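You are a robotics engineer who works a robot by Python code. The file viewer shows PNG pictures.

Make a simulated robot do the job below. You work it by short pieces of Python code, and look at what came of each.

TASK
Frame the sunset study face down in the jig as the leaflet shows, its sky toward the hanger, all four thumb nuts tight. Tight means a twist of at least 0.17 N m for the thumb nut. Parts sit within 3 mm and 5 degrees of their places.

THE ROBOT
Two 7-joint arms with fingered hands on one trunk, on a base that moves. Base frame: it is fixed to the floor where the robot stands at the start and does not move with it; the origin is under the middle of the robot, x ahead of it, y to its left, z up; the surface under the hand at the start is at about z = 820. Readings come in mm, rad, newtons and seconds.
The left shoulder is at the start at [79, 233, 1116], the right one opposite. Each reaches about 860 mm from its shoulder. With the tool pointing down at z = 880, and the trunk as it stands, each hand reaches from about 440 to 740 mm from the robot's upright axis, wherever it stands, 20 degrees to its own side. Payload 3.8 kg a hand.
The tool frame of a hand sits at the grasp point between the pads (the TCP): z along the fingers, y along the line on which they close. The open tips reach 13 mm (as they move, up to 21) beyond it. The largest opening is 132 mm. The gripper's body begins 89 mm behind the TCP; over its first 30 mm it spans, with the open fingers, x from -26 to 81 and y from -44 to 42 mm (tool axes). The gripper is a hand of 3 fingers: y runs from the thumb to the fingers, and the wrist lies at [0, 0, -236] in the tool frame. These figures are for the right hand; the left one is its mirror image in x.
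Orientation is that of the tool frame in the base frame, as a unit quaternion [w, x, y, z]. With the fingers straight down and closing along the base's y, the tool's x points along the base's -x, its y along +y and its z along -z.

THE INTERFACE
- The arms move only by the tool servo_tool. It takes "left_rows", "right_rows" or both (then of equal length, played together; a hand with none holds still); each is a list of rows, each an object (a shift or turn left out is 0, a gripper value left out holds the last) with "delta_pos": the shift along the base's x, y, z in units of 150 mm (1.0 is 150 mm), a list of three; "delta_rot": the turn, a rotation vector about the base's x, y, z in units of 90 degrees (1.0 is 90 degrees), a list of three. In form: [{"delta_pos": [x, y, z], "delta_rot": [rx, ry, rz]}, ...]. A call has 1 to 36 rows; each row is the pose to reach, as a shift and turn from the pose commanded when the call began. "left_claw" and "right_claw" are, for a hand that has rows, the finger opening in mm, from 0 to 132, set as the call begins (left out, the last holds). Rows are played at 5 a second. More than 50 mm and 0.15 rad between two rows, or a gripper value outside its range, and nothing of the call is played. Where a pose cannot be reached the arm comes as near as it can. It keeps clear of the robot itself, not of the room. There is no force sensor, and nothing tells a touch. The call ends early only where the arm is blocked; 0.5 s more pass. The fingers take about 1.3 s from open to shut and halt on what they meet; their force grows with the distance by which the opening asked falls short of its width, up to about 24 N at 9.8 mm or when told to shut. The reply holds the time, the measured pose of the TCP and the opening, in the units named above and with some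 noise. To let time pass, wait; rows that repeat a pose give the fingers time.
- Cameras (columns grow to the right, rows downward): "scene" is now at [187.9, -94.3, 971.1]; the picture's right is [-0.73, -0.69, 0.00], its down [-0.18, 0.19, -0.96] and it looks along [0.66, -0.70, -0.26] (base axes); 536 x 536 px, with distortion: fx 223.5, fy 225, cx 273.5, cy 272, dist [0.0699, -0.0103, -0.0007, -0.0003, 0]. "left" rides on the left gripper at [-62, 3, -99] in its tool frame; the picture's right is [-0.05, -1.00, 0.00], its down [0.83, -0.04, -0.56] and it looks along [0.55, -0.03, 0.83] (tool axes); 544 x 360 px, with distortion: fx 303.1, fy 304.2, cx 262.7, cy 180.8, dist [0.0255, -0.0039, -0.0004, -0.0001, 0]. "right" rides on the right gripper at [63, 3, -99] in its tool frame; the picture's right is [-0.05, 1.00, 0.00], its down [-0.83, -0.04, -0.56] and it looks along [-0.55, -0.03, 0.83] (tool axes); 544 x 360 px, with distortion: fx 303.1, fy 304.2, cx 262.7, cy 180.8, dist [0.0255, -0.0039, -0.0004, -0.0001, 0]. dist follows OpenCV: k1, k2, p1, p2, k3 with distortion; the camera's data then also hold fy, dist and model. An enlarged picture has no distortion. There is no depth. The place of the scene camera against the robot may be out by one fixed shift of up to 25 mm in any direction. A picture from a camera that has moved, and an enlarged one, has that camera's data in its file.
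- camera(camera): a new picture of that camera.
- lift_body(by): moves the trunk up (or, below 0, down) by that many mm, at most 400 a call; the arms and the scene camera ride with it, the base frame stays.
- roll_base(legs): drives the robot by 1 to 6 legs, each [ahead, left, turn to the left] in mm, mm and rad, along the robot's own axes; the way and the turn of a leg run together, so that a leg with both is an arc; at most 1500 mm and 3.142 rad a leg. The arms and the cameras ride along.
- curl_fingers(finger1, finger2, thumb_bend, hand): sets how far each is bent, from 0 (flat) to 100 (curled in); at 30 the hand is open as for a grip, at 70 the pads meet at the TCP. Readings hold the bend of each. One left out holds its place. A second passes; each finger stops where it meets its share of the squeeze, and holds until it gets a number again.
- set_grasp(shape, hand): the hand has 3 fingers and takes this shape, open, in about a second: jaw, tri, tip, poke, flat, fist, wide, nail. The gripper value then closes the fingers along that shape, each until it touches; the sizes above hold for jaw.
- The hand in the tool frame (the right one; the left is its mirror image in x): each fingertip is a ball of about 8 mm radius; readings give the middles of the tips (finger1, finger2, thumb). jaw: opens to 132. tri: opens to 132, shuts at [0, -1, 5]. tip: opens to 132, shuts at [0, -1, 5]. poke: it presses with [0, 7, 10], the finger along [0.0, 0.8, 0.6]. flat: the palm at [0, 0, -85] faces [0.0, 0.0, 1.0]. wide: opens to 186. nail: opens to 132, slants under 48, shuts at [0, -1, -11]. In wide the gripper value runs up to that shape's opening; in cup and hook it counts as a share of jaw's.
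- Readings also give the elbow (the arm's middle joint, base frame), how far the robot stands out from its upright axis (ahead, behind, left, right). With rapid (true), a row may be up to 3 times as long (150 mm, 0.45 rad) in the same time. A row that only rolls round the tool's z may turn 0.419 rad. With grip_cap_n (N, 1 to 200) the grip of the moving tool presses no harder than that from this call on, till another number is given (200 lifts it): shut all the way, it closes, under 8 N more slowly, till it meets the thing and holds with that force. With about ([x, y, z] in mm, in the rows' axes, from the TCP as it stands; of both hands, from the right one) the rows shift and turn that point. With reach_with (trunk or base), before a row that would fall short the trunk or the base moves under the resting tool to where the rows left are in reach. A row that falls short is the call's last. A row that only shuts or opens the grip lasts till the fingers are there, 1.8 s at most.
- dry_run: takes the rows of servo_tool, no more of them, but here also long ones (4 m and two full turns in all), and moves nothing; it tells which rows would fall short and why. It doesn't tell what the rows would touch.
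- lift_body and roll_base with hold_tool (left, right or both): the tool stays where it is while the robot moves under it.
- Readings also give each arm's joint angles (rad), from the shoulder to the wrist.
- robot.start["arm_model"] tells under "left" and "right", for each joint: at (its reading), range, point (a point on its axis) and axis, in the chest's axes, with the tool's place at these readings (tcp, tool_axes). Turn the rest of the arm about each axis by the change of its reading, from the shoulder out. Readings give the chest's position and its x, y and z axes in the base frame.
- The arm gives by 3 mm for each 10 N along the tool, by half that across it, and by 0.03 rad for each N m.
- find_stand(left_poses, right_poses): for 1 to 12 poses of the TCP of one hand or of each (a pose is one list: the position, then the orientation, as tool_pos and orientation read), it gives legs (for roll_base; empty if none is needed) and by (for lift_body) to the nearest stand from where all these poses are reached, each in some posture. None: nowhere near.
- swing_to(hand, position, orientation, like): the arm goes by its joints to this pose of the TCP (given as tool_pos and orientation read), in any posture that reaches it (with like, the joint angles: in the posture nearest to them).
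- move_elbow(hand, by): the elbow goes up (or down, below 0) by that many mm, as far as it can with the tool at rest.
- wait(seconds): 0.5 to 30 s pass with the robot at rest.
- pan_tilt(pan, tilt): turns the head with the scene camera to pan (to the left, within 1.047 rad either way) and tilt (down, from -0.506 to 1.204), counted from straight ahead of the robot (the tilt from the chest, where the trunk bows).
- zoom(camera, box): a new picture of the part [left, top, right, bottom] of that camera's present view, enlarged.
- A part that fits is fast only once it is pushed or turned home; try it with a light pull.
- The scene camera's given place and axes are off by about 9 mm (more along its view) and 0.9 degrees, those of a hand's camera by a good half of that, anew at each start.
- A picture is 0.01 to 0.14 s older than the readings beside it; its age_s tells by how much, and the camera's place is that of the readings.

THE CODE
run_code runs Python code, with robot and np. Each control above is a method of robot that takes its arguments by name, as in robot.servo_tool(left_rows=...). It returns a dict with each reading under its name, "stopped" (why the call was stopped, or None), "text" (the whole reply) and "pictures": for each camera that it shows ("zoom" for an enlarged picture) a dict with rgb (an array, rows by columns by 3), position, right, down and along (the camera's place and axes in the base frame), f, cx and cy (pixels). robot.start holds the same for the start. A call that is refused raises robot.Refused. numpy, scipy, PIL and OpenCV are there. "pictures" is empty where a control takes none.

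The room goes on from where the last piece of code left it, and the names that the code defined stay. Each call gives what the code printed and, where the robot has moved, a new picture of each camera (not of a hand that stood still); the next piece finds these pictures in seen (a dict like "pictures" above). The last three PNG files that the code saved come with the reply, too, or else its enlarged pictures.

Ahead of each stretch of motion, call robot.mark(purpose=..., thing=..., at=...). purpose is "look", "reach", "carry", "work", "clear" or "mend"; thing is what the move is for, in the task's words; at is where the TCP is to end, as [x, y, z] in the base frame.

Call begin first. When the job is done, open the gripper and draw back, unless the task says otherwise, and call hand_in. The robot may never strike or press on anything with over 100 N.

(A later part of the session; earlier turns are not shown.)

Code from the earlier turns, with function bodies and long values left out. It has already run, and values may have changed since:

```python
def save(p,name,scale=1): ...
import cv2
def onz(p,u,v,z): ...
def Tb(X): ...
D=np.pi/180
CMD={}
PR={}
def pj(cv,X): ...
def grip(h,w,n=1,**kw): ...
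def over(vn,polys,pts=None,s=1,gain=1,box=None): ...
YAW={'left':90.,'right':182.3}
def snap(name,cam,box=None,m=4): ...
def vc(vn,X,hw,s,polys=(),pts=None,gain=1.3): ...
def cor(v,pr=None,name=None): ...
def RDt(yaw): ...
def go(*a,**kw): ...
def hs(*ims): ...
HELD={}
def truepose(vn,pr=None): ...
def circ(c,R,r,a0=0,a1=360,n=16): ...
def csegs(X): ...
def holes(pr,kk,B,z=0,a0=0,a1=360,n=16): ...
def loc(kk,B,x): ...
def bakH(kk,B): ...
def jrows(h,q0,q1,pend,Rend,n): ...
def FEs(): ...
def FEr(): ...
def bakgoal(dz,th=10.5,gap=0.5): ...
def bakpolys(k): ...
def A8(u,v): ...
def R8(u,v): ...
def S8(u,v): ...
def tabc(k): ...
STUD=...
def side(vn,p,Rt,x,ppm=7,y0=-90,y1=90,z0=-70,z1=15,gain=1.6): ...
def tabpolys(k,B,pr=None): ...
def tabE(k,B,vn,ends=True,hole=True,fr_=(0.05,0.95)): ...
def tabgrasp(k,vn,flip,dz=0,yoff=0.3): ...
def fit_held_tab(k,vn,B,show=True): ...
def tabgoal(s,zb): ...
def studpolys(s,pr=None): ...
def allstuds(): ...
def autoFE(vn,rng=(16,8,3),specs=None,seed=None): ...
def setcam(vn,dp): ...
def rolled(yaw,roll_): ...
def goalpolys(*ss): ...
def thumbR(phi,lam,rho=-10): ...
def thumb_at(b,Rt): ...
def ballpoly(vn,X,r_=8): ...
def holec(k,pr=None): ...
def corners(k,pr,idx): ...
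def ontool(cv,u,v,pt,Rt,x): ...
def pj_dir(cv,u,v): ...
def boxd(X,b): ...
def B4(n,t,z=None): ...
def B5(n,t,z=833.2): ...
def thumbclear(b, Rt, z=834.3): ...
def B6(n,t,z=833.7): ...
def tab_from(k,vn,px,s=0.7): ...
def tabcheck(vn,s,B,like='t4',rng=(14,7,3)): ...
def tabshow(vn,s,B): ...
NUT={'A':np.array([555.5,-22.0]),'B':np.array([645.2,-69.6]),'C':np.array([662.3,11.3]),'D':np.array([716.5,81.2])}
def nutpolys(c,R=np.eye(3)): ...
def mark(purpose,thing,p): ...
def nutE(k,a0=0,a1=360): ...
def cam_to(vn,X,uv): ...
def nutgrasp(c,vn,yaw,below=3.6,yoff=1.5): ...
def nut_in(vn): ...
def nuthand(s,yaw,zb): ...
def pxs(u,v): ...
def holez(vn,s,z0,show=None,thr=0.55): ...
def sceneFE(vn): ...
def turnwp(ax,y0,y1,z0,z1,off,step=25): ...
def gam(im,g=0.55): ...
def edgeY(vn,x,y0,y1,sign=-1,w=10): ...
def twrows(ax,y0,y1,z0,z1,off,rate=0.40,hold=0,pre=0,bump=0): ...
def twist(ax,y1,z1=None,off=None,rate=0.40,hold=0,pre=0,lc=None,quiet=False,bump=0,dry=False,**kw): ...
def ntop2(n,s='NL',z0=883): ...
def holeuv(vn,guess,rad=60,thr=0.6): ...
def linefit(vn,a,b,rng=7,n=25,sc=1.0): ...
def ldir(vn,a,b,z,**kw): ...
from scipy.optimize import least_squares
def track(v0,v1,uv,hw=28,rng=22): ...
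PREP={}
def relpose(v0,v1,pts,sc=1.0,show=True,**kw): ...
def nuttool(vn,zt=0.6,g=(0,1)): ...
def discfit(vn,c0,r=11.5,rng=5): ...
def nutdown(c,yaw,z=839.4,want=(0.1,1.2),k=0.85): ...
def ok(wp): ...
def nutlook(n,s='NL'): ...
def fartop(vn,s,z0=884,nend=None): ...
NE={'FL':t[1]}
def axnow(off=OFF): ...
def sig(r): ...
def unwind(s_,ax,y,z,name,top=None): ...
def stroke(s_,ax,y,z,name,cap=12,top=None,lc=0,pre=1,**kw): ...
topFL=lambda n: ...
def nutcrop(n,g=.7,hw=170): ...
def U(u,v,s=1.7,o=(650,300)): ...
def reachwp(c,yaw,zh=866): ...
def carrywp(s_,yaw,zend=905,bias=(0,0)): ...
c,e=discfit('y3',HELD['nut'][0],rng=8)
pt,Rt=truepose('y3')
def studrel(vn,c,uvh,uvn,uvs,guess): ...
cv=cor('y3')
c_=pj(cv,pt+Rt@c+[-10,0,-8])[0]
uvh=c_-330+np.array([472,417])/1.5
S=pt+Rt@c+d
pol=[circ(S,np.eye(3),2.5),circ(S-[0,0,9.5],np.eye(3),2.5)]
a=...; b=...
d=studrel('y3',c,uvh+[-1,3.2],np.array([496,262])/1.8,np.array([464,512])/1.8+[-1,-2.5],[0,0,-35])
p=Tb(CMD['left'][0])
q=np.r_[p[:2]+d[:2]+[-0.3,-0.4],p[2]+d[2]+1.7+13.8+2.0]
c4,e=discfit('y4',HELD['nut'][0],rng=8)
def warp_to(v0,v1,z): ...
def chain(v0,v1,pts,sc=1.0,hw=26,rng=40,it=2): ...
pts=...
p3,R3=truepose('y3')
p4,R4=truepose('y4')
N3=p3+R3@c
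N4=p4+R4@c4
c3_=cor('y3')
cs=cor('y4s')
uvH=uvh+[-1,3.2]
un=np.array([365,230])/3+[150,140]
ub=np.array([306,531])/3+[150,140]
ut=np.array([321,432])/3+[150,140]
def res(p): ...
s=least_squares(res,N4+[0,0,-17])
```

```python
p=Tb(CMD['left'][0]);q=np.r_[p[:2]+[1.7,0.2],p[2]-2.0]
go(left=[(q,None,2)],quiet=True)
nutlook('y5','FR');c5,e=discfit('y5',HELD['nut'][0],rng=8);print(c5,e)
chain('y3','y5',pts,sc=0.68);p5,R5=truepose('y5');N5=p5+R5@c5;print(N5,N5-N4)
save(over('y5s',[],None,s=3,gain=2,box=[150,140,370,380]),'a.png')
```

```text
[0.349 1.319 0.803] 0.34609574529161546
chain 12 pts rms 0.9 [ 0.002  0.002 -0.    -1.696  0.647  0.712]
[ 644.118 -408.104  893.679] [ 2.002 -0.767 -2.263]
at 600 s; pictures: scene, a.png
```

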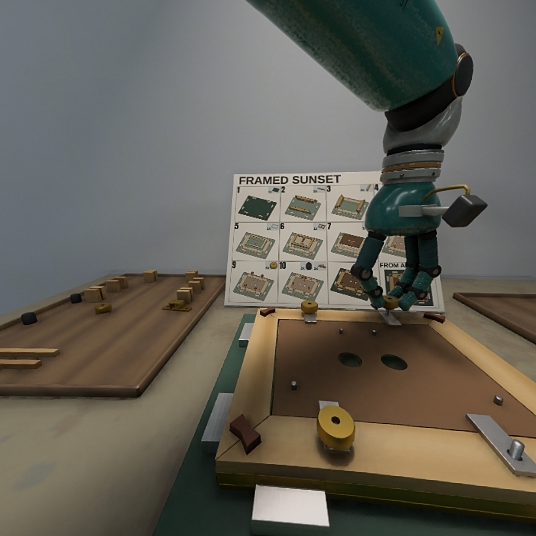

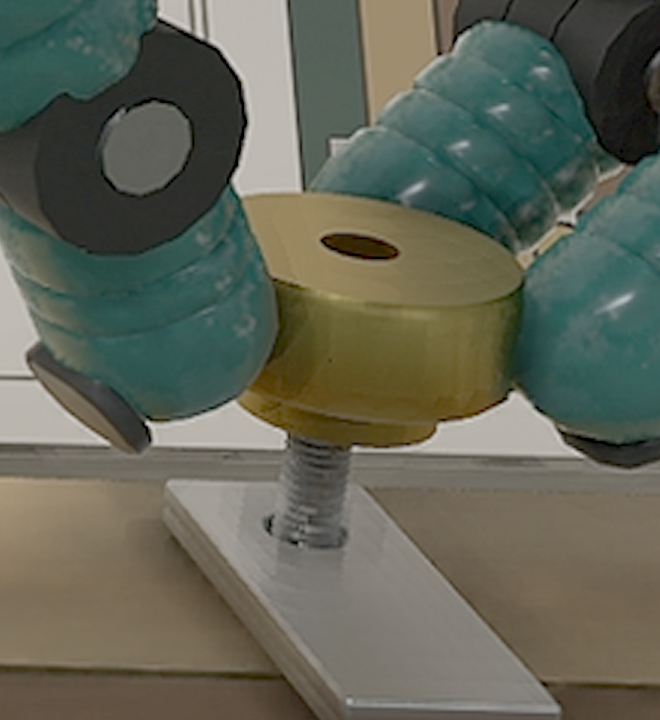

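```python
p=Tb(CMD['left'][0]);q=np.r_[p[:2]+[-0.2,0.7],883.0]
go(left=[(np.r_[q[:2],p[2]-0.3],None,0.8),(q,None,3.0)],blend=0.3)
nutlook('y6','FR');c6,e=discfit('y6',HELD['nut'][0],rng=8);print(c6,e)
chain('y3','y6',pts,sc=0.68);p6,R6=truepose('y6');N6=p6+R6@c6;print(N6)
save(over('y6s',[],None,s=3,gain=2,box=[150,140,370,380]),'a.png')
```

```text
left pos [ 640.94  -406.175  885.3  ] yaw -164.02 z-axis [   0.2   -0.6 -100. ] err [-1.131 -0.41   2.3  ] [-0.324 -0.115 -0.02 ] grip 17.8 tri 
   tips [[-11.6, 16.8, 4.5], [12.7, 16.0, 4.8], [0.1, -17.6, 4.8]] q [2.15, 0.063, -1.888, 0.707, -0.951, 1.29, 2.813] elbow [ 455. -179. 1184.]
t 601.5 base [ 104.818 -266.002] head -0.003 chest z 1136.6 stopped None
[0.274 1.378 0.302] 0.2339860701408387
chain 11 pts rms 2.65 [-0.     0.004  0.001 -2.824 -0.48  -0.344]
[ 643.522 -407.25   885.692]
at 602 s; pictures: scene, left, a.png
```

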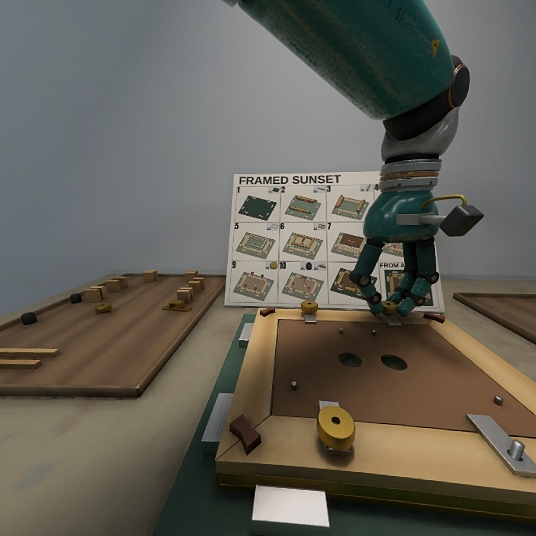

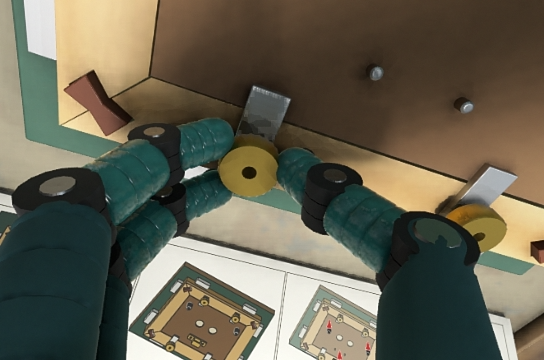

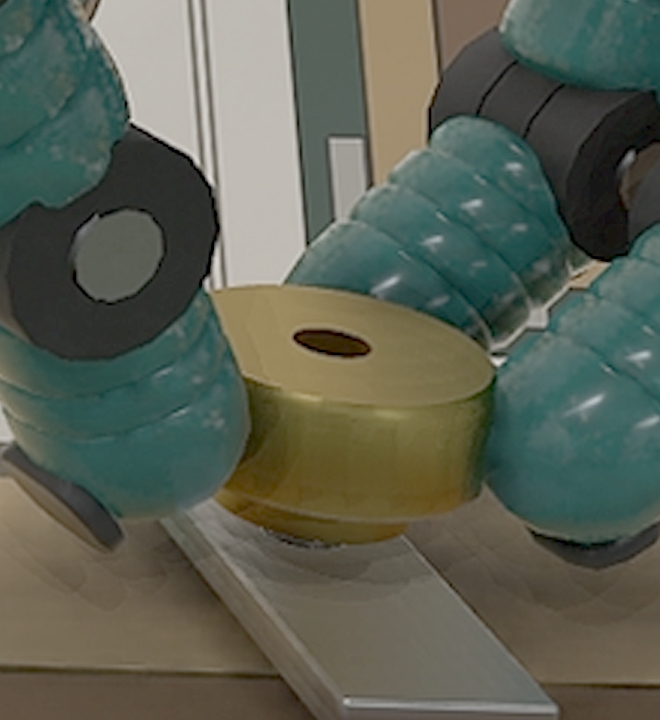

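```python
def fartop(vn,s,z0=884,nend=None):
    try:
        cv=cor(vn);C=cv['position'];Y,uv=holez(vn,s,z0)
        e=pj(cv,np.r_[STUD[s]+[-28,0],867.9])[0];x=int(e[0]);g=cv['rgb'][...,2].astype(float);y0=int(e[1])-22;prof=g[y0:y0+44,x-12:x+12].mean(1)
        d=prof[2:-2]-0.5*(prof[:-4]+prof[4:]);i=int(np.argmax(d))+2;w=prof[i-2:i+3]-prof[i-2:i+3].min();y=y0+(np.arange(i-2,i+3)*w).sum()/w.sum()
        X=onz(cv,x,y,867.9)
        return float((Y[2]+((nend if nend else X[0])-X[0])*(C[2]-867.9)/(X[0]-C[0])).round(2)),float(X[0].round(2)),float(round(y,1))
    except Exception as ex: return 'hidden'
NE['FR']=617.6;topFR=lambda n:fartop(n,'FR',nend=NE['FR']);print(topFR('y6s'))
ax=axnow(c6*[1,1,0]);print(ax);OFF=np.array([0.4,1.0,1.0]);HELD['nut']=(OFF,HELD['nut'][1]);ax=axnow(OFF)
for y in (-135,-141): twist(ax,y,882.4,dry=True)
mark('work','thumb nut',np.r_[ax,883])
c=stroke('FR',ax,-139,882.5,'y7',cap=10,top=topFR,pre=0)
save(hs(over('y6s',[],None,s=3,gain=2,box=[150,160,370,400]),over('y7s',[],None,s=3,gain=2,box=[150,160,370,400])),'a.png')
```

```text
(885.32, 615.42, 375.1)
[ 642.715 -407.015]
every row is in reach
left fingertips at the last pose, as now bent (base frame): [[426.0, -645.0, 878.0], [448.0, -636.0, 878.0], [424.0, -610.0, 879.0]]
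every row is in reach
left fingertips at the last pose, as now bent (base frame): [[424.0, -644.0, 878.0], [447.0, -637.0, 878.0], [426.0, -609.0, 879.0]]
y7 held: nut in hand [0.24 0.85 0.19] 0.17 fingers 14.9 16.9 lag -0.19 j7 -2.98 (886.35, 615.34, 375.2)
at 605 s; pictures: scene, left, a.png
```

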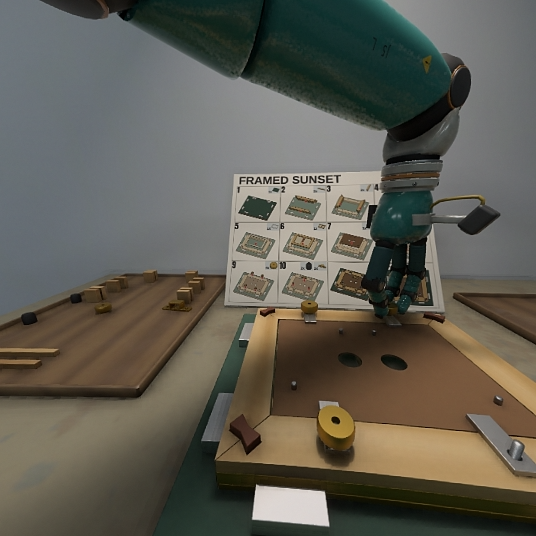

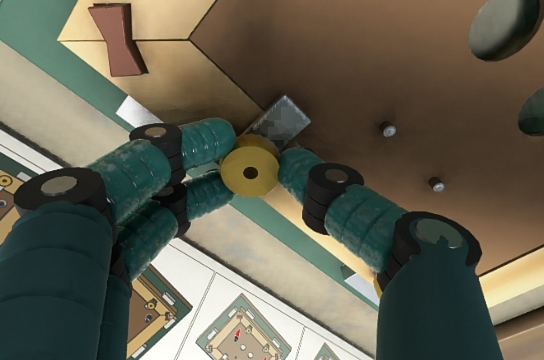

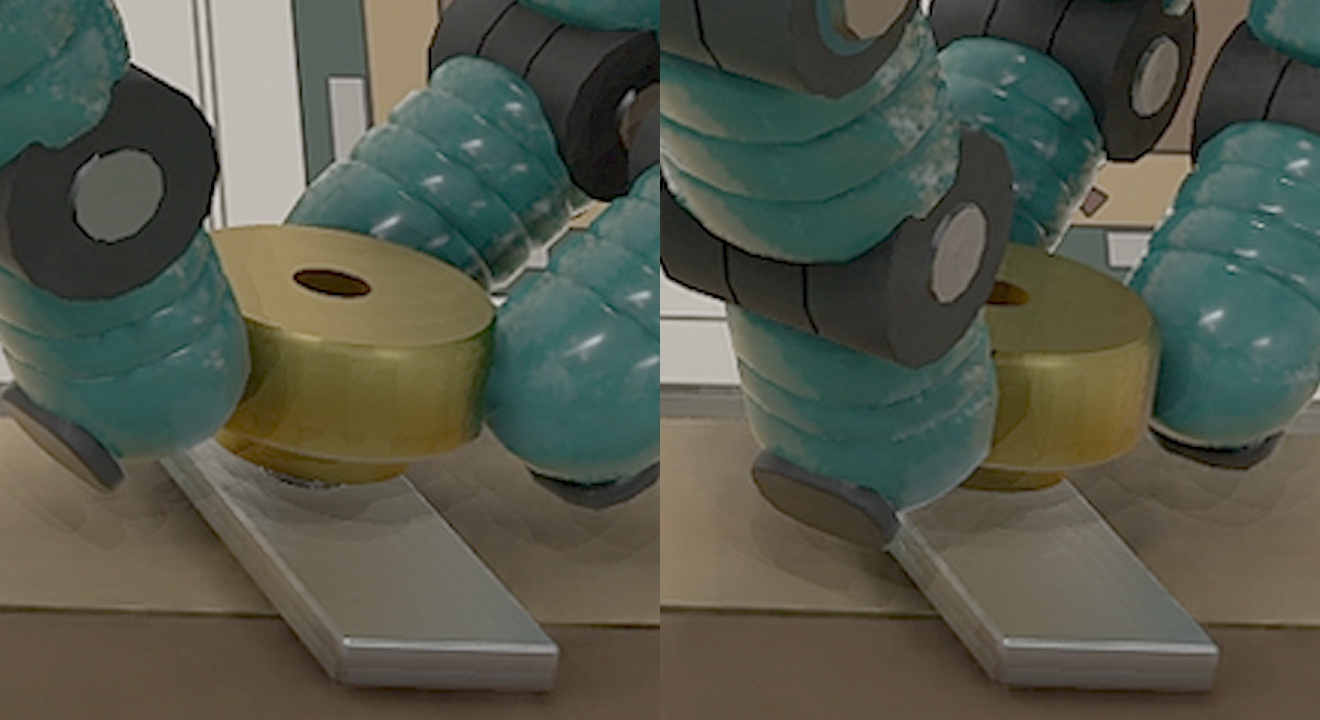

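```python
twist(ax,200,884.6,dry=True)
zs=[(884.6,884.1),(884.0,883.5),(883.4,882.9)];k=8
for z0,z1 in zs:
    c=unwind('FR',ax,200,z0,'y%d'%k,topFR);d=axnow(c)-ax
    if np.linalg.norm(d)>2.5: print('off centre',d);break
    ax=ax+0.3*d
    c=stroke('FR',ax,-134,z1,'y%d'%(k+1));k+=2
save(hs(nutcrop('y%d'%(k-2)),nutcrop('y%d'%(k-1))),'b.png',2.1)
save(hs(over('y7s',[],None,s=3,gain=2,box=[150,160,370,400]),over('y%ds'%(k-1),[],None,s=3,gain=2,box=[150,160,370,400])),'a.png')
```

```text
every row is in reach
left fingertips at the last pose, as now bent (base frame): [[418.0, -639.0, 880.0], [442.0, -642.0, 881.0], [432.0, -608.0, 881.0]]
y8 open: nut in hand [0.76 1.82 0.61] 0.21 axis would be [ 643.351 -407.266] (884.5, 615.36, 374.8)
y9 held: nut in hand [0.75 1.28 1.15] 0.3 fingers 15.4 16.9 lag -0.18 j7 -2.88 
y10 open: nut in hand [0.54 0.9  0.76] 0.24 axis would be [ 643.015 -406.666] (883.54, 616.26, 372.6)
y11 held: nut in hand [0.21 1.16 0.49] 0.27 fingers 14.8 15.9 lag -0.07 j7 -2.88 
y12 open: nut in hand [0.24 2.07 1.08] 0.24 axis would be [ 643.161 -407.83 ] (882.76, 616.54, 371.9)
y13 held: nut in hand [0.07 1.1  0.93] 0.22 fingers 14.6 16.4 lag 0.05 j7 -2.87
at 633 s; pictures: scene, left, b.png, a.png
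```

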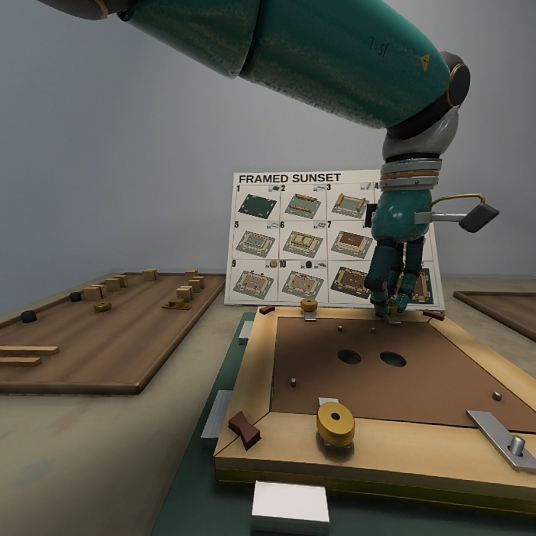

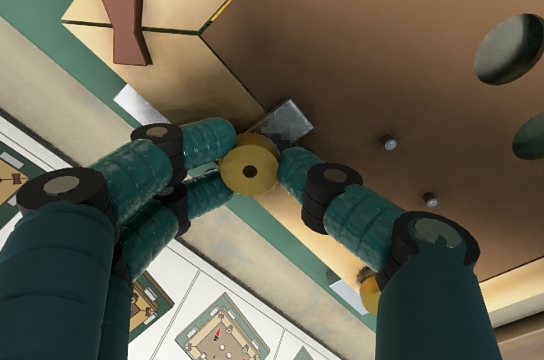

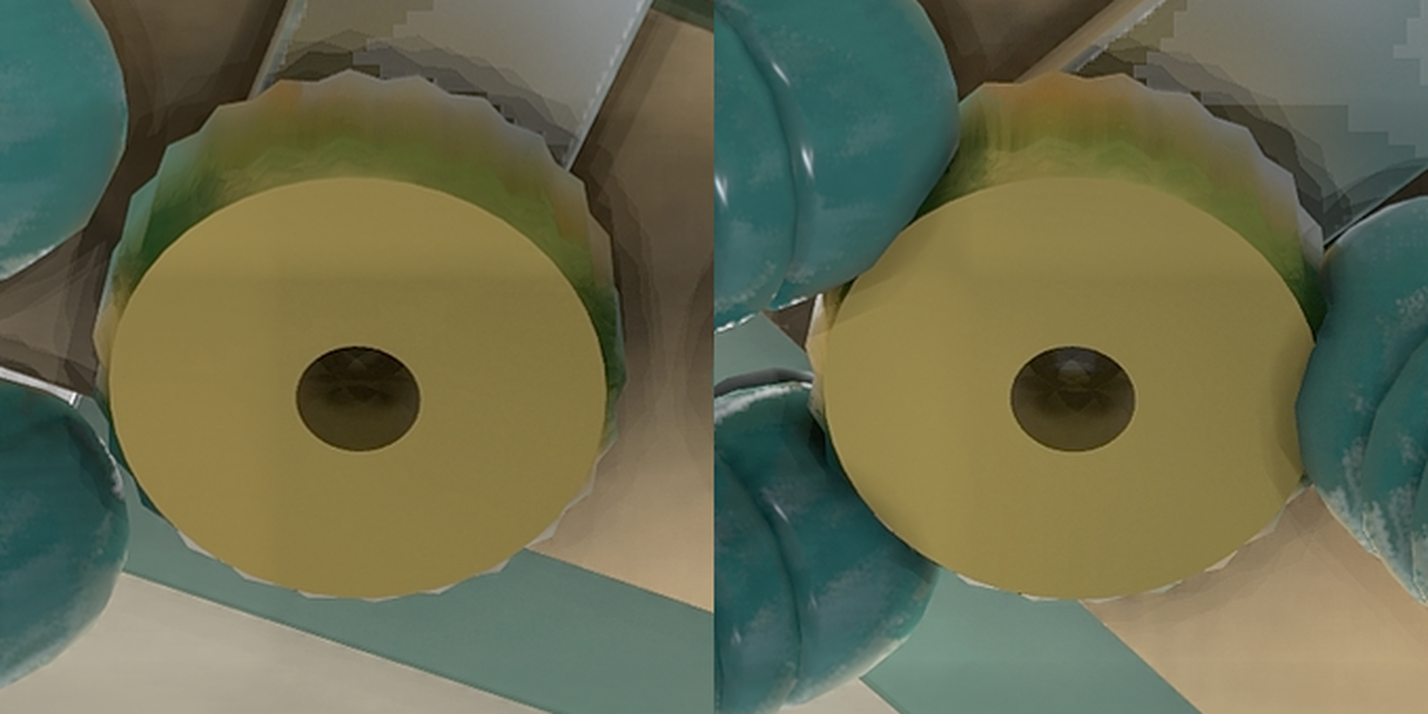

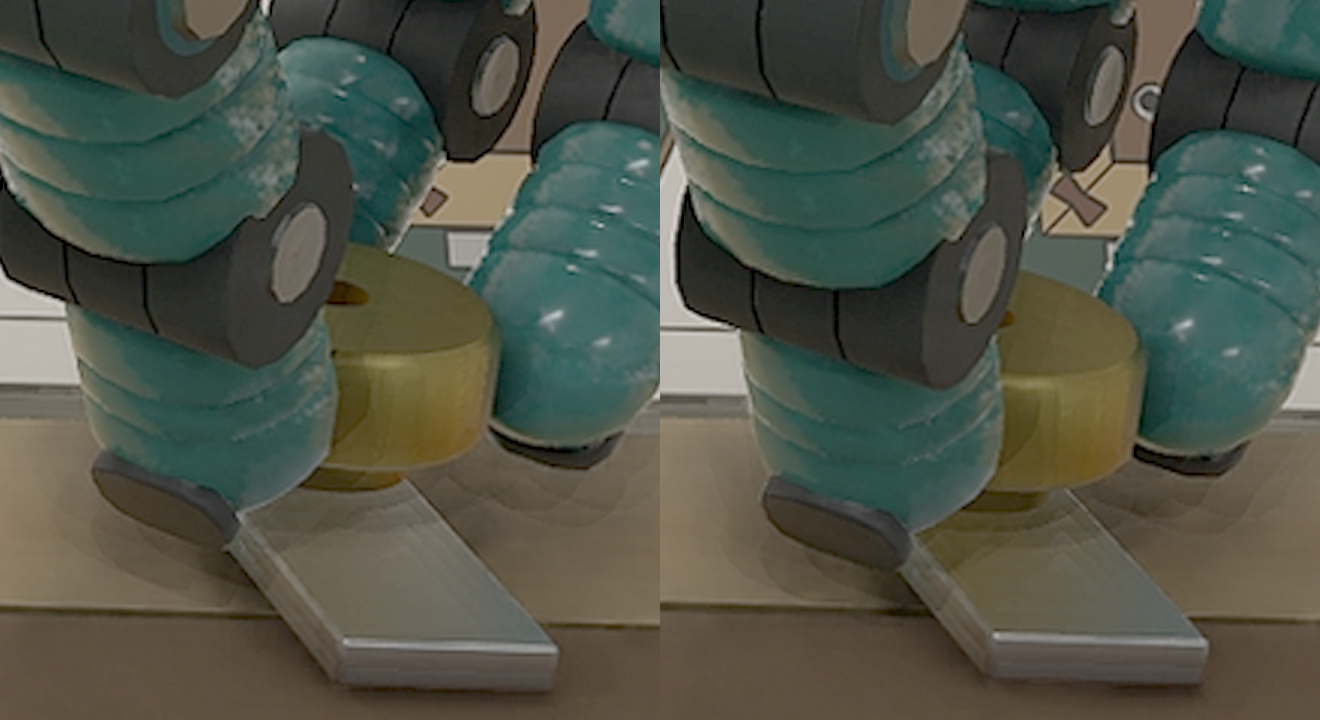

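```python
c=unwind('FR',ax,75,882.9,'y14');d=axnow(c)-ax;print(ax,d)
c=stroke('FR',ax+0.3*d+[0,-0.2],-80,882.8,'y15',cap=200,rate=0.3)
save(hs(nutcrop('y14'),nutcrop('y15')),'b.png',2.1)
save(gam(cor('y15')['rgb'][300:1000,650:1500],.7),'a.png',1.7)
```

```text
y14 open: nut in hand [ 0.48 -0.43  3.03] 0.22 axis would be [ 644.375 -407.535] 
[ 643.011 -407.086] [ 1.364 -0.449]
y15 held: nut in hand [0.67 0.28 2.02] 0.16 fingers 13.2 13.8 lag 0.18 j7 -1.94
at 639 s; pictures: scene, left, b.png, a.png
```

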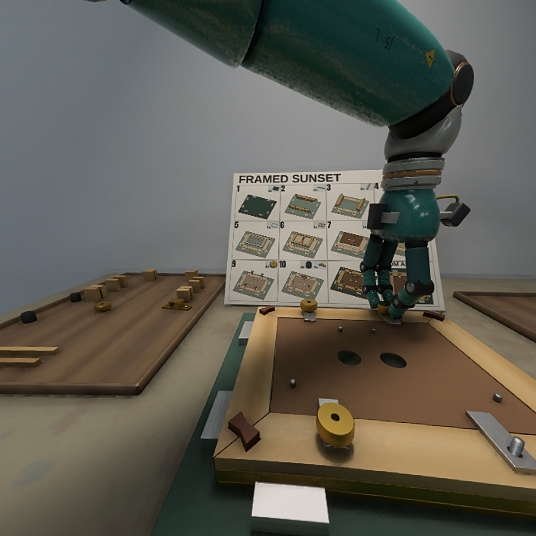

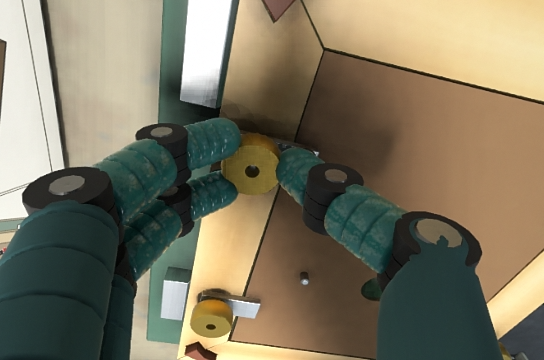

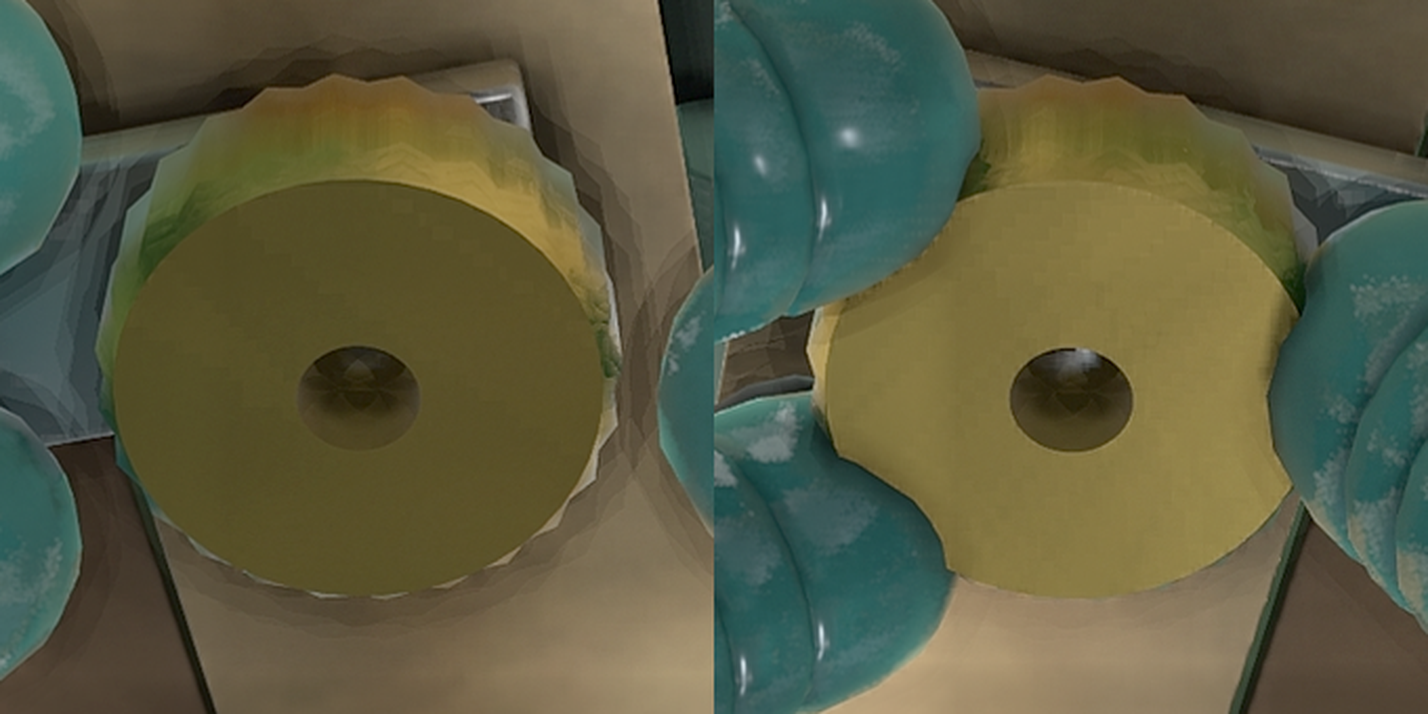

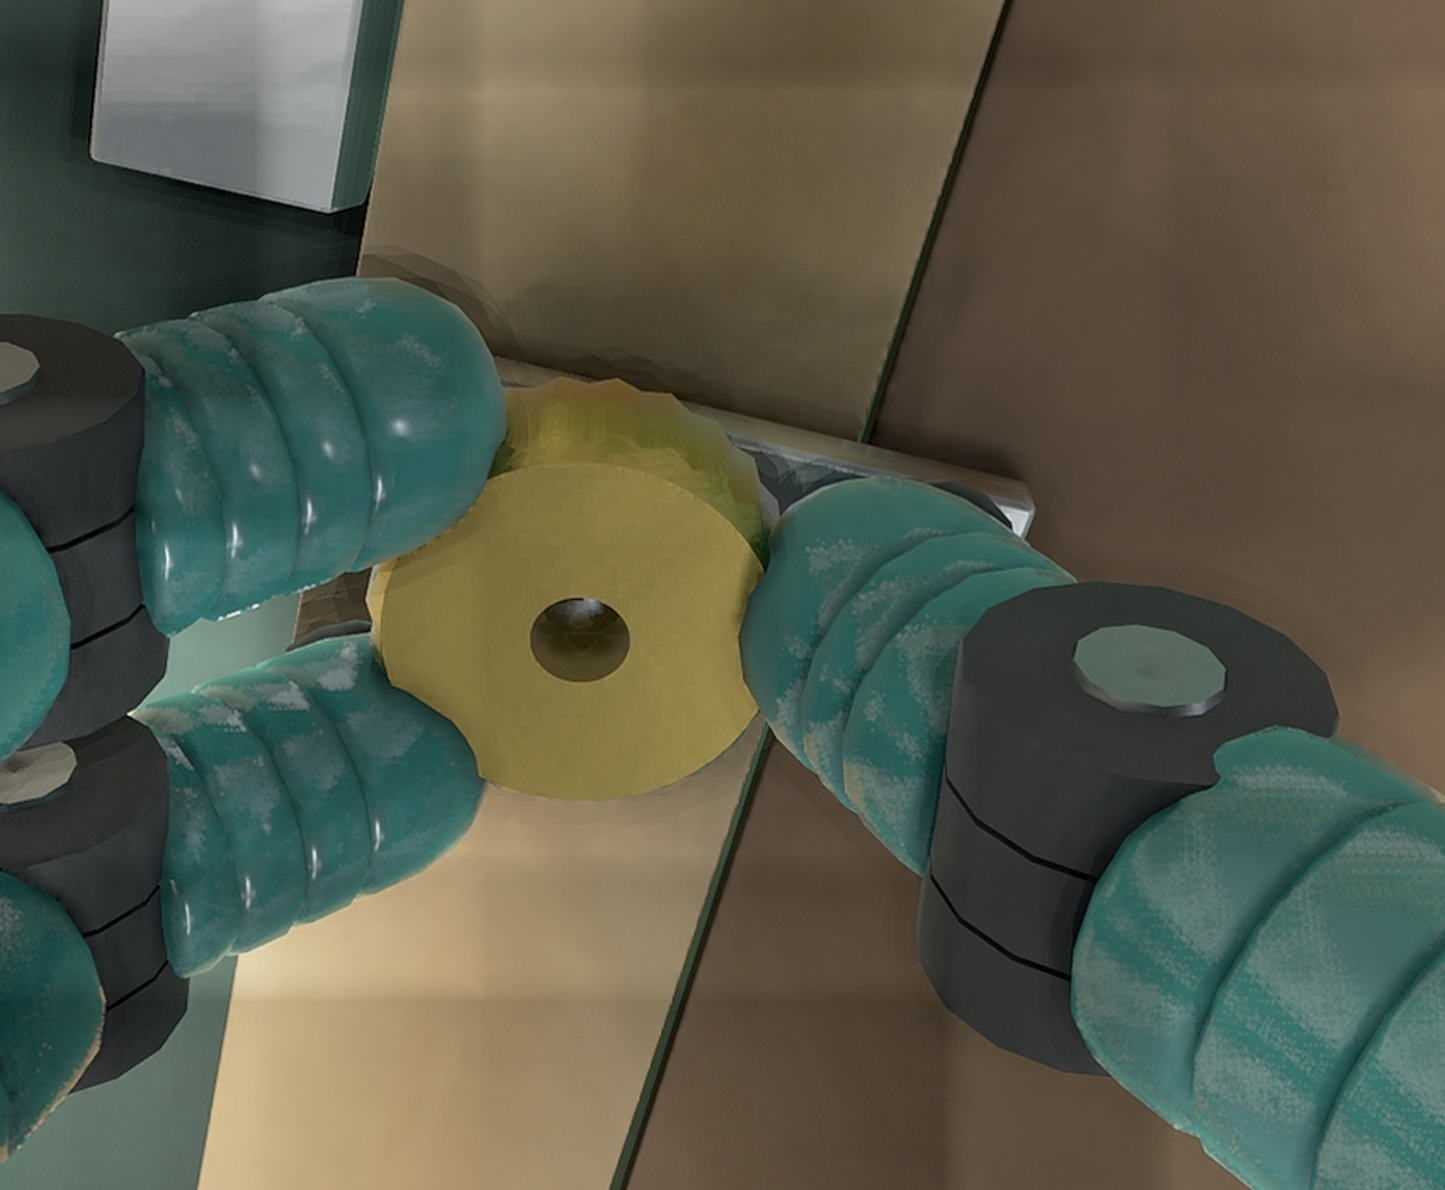

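```python
A_={}
for k,(a,b,z) in dict(tab=((700,403),(1000,477),863.9),rail=((998,20),(868,425),863.9),out=((235,980),(200,1180),863.9)).items():
    r_=ldir('y15',U(*a),U(*b),z,rng=4);print(k,round(r_[0],2),r_[1],r_[2]);A_[k]=r_[0]
if abs((A_['tab']-A_['rail'])%180-90)<3.2:
    c=stroke('FR',axnow(),-128,882.4,'y16',cap=200,rate=0.18,pre=0)
    save(hs(nutcrop('y15'),nutcrop('y16')),'b.png',2.1)
    save(gam(cor('y16')['rgb'],.7),'a.png',0.68)
```

```text
tab 178.43 [ 637.135 -413.74   863.9  ] [ 616.885 -413.187  863.9  ]
rail 89.59 [ 626.393 -440.962  863.9  ] [ 626.578 -414.805  863.9  ]
out 89.36 [ 660.321 -358.859  863.9  ] [ 660.572 -336.501  863.9  ]
y16 held: nut in hand [0.38 0.46 2.03] 0.32 fingers 13.4 13.8 lag 0.89 j7 -2.76
at 641 s; pictures: scene, left, b.png, a.png
```

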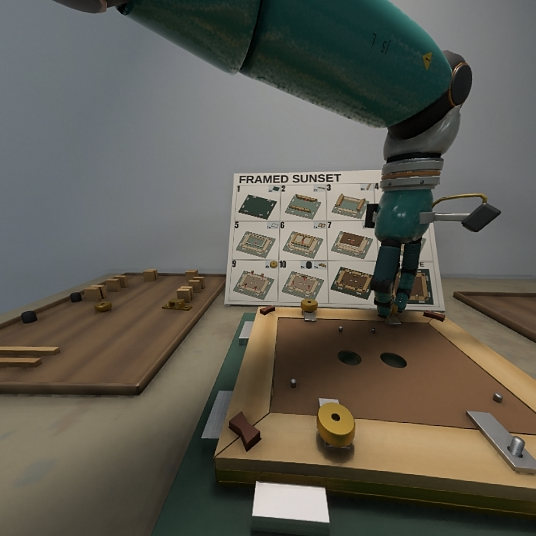

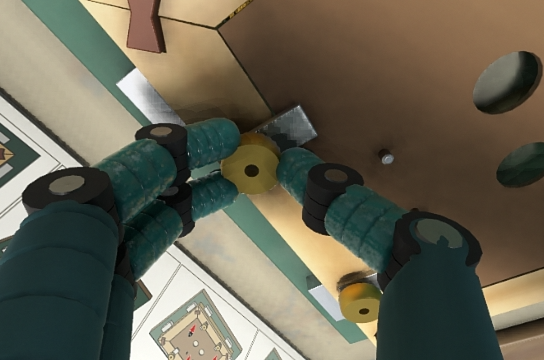

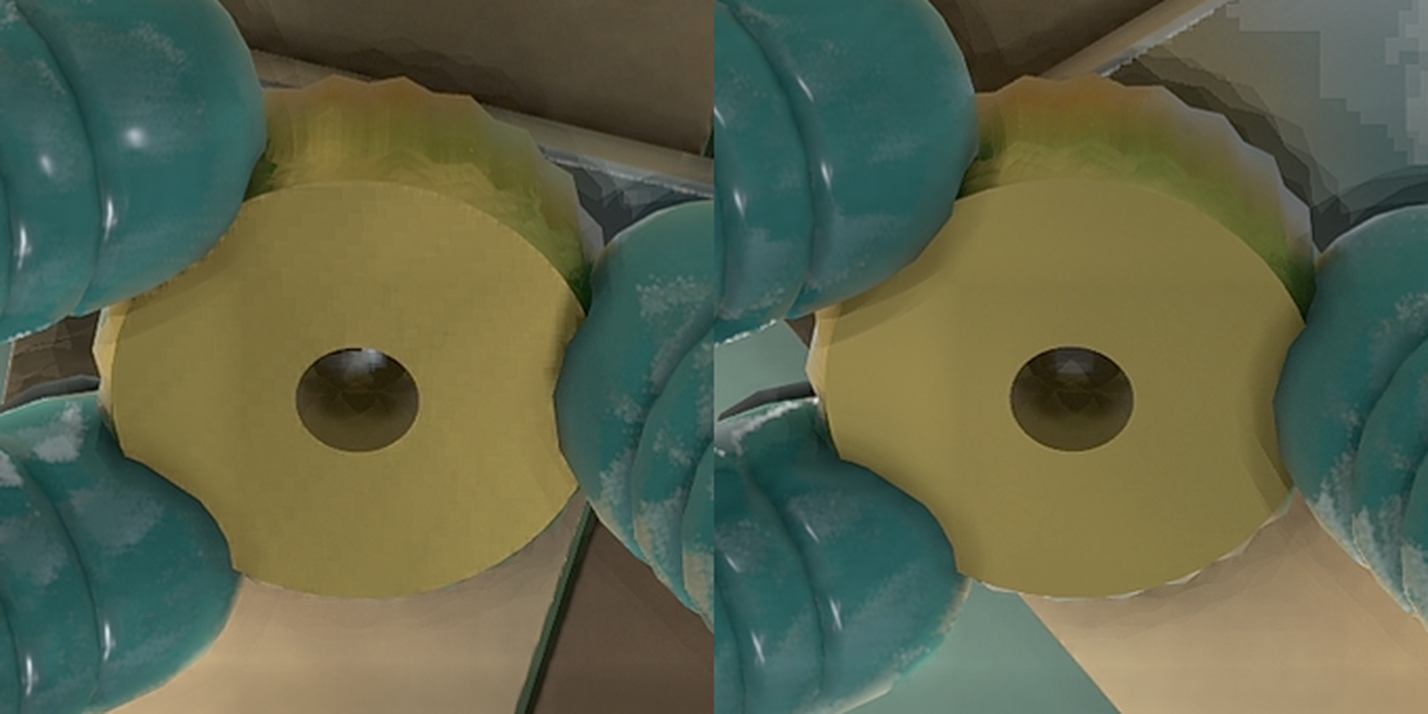

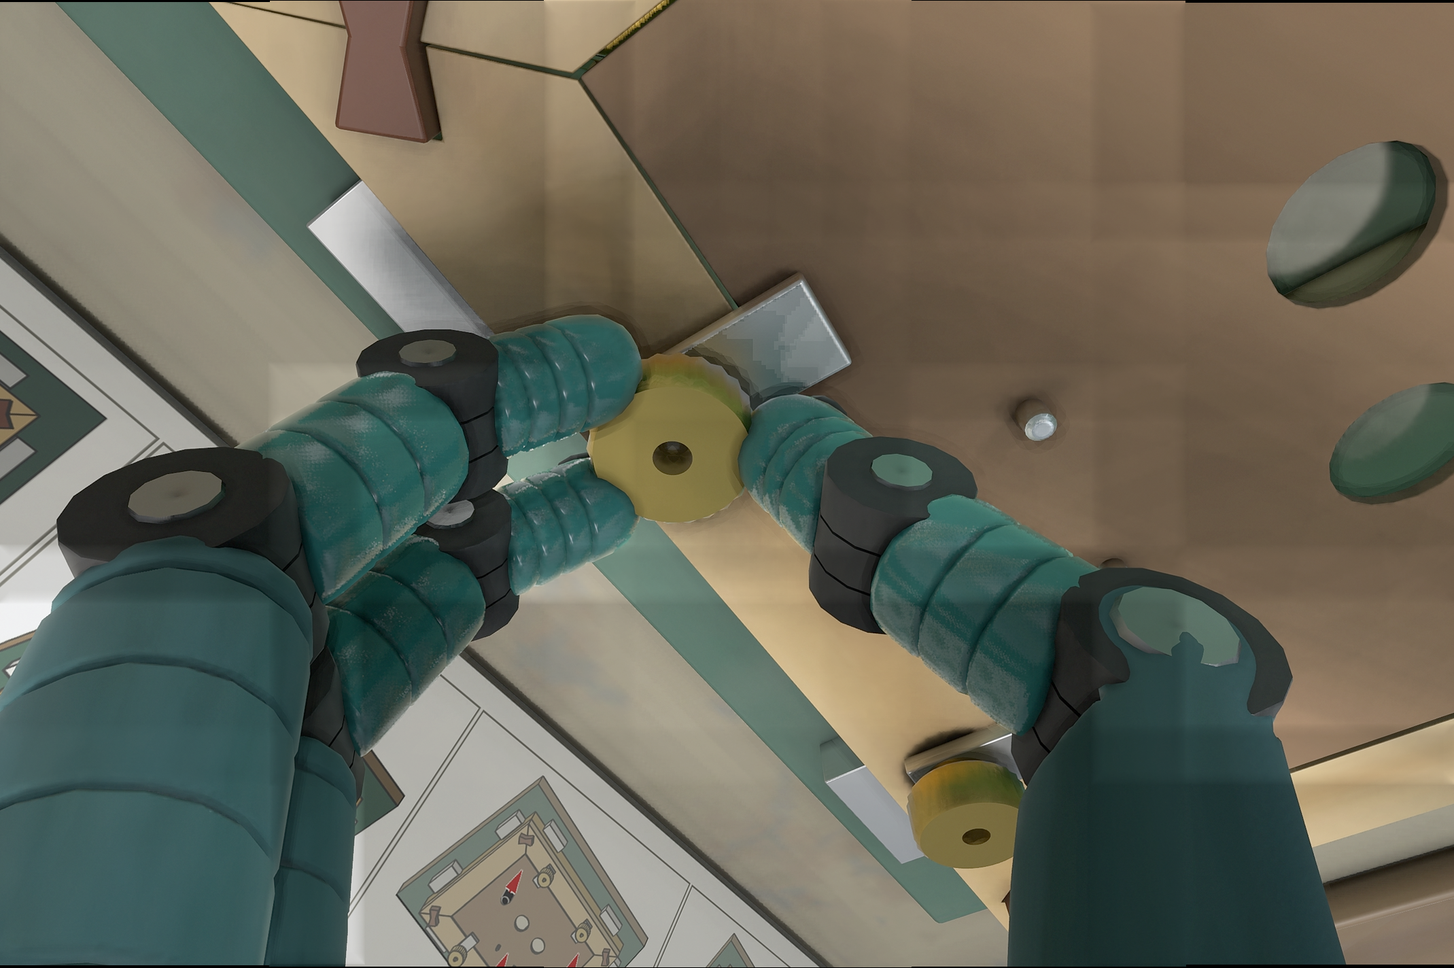

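```python
mark('clear','thumb nut',Tb(CMD['left'][0]))
r=grip('left',32);nutlook('y17','FR');print(sig(r))
pts=[(105,417,850),(481,708,830),(542,777,870),(512,885,910),(545,880,900),(434,915,920),(521,922,920),(690,885,830),(938,921,828),(903,862,846),(826,778,846),(308,226,846),(399,893,920),(582,935,920)]
x=relpose('y16','y17',pts,sc=0.68,rng=30);print('twist N m',abs(x[2])*D/0.03)
for k,(a,b,z) in dict(tab=((700,333),(795,278),863.9),tabend=((810,285),(847,350),867.9),rail=((590,97),(725,295),863.9)).items():
    r_=ldir('y16',a,b,z,rng=4,sc=0.68);print(k,round(r_[0],2),r_[1],r_[2])
save(cor('c10'),'a.png',0.6)
```

```text
left pos [ 641.778 -407.884  884.6  ] yaw -127.73 z-axis [   0.2   -0.3 -100. ] err [-0.527 -0.648  2.2  ] [-0.182 -0.14   0.274] grip 32.1 tri 
   tips [[-12.0, 24.3, 5.3], [12.3, 23.3, 5.2], [0.0, -24.6, 3.9]] q [2.016, 0.079, -1.508, 0.705, -1.37, 1.438, -2.77] elbow [ 467. -169. 1152.]
t 641.8 base [ 104.818 -266.002] head -0.003 chest z 1133.9 stopped None
fingers 24.3 23.3 lag 0.27 j7 -2.77
13 pts rot [-0.     0.194 -0.681] +- [0.015 0.03  0.022] shift [ 0.7   0.05 -0.35] rms 0.43
twist N m 0.39620820221319314
tab 177.58 [ 632.786 -413.837  863.9  ] [ 616.246 -413.139  863.9  ]
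tabend 87.65 [ 614.836 -412.178  867.9  ] [ 615.325 -400.236  867.9  ]
rail 89.44 [ 626.232 -449.14   863.9  ] [ 626.553 -416.445  863.9  ]
at 642 s; pictures: scene, left, a.png
```

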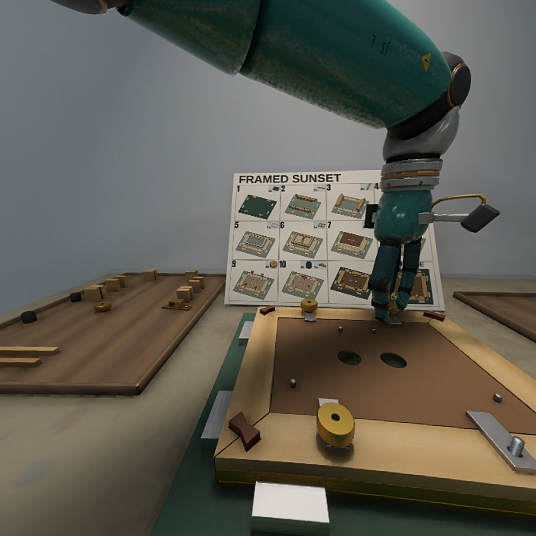

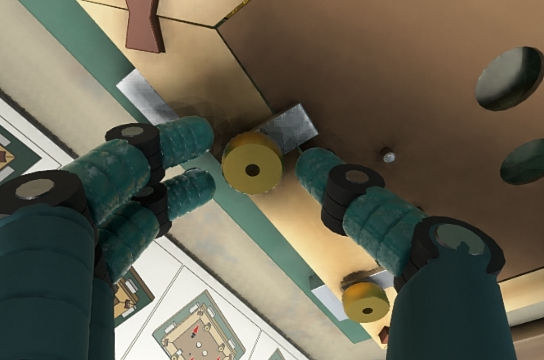

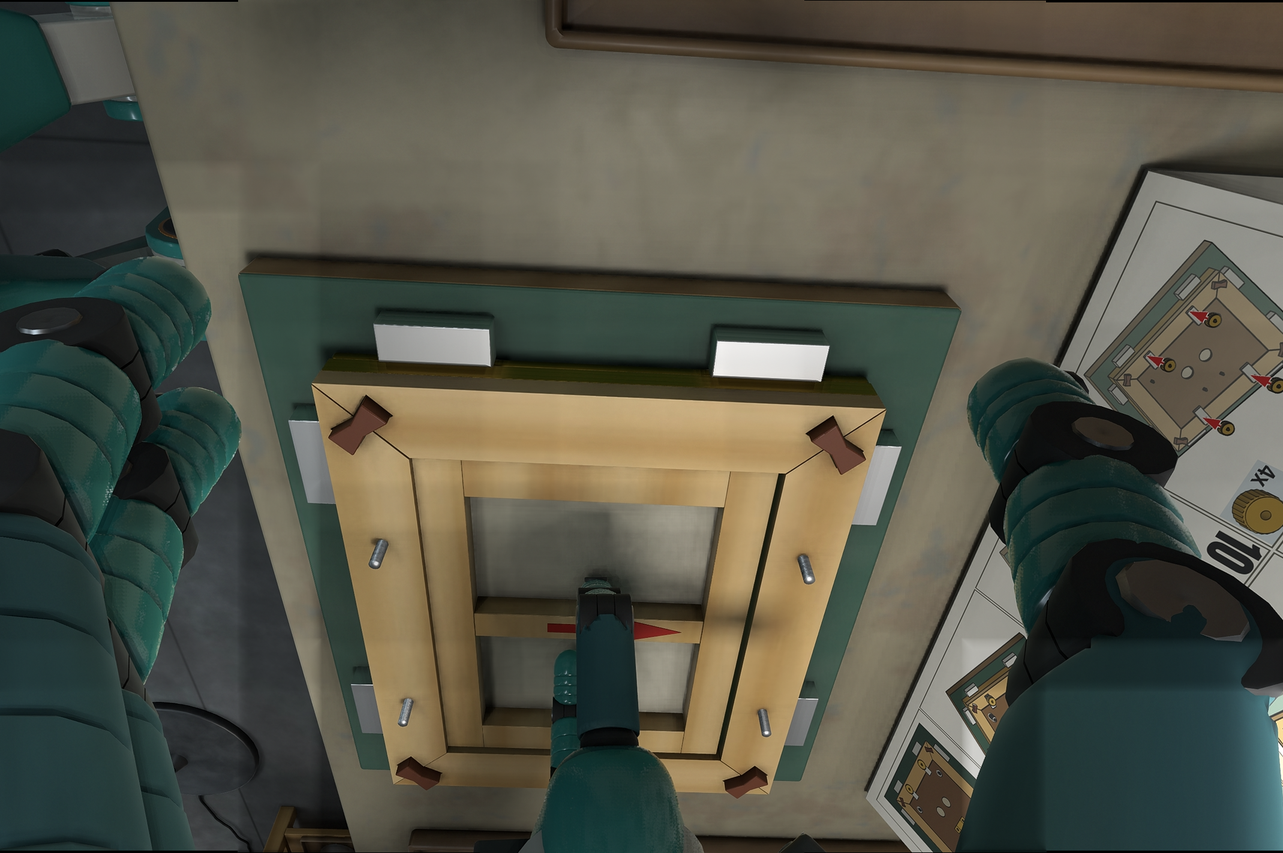

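```python
def reachwp(c,yaw,zh=866,via=None,off=(0,1.3,0),zlift=912):
    p=Tb(CMD['left'][0]);y0=YAW['left'];e=np.r_[np.array(c)-(RDt(yaw)@np.array(off,float))[:2],zh]
    m=(p+0.5*(e-p))[:2] if via is None else np.array(via,float);u=e[:2]-m;u/=np.linalg.norm(u)
    return [(np.r_[p[:2],zlift],y0+(yaw-y0)*.03,14),(np.r_[m,925],y0+(yaw-y0)*.55,40),(np.r_[e[:2]-10*u,zh+29],yaw-(yaw-y0)*.02,35),(e,yaw,20)]
wp=reachwp(NUT['D'],-90,via=(645,-120));print(ok(wp))
mark('reach','thumb nut',wp[-1][0]);r=go(left=wp)
snap('z1','left');PR['v_z1']=PR['v_u4'].copy()
c,e=discfit('z1',[0,1.3,27.],rng=22);c,e=discfit('z1',c,rng=8);print(c,e)
pt,Rt=truepose('z1');save(over('z1',nutpolys(pt+Rt@c)[:2],None,s=0.68,gain=1.4),'a.png')
```

```text
True
left pos [714.962  81.633 867.3  ] yaw -89.75 z-axis [  -0.1   -0.4 -100. ] err [-0.238  0.433  1.3  ] [-0.254  0.031  0.248] grip 31.6 tri 
   tips [[-12.0, 24.3, 5.3], [12.3, 23.3, 5.2], [0.0, -24.6, 3.9]] q [1.759, 1.108, -1.573, 1.119, -1.339, 1.337, -2.777] elbow [ 436.  160. 1166.]
t 646.0 base [ 104.726 -266.042] head -0.003 chest z 1133.8 stopped None
[-0.731  0.485 28.28 ] 0.07542533050464759
at 646 s; pictures: scene, left, a.png
```

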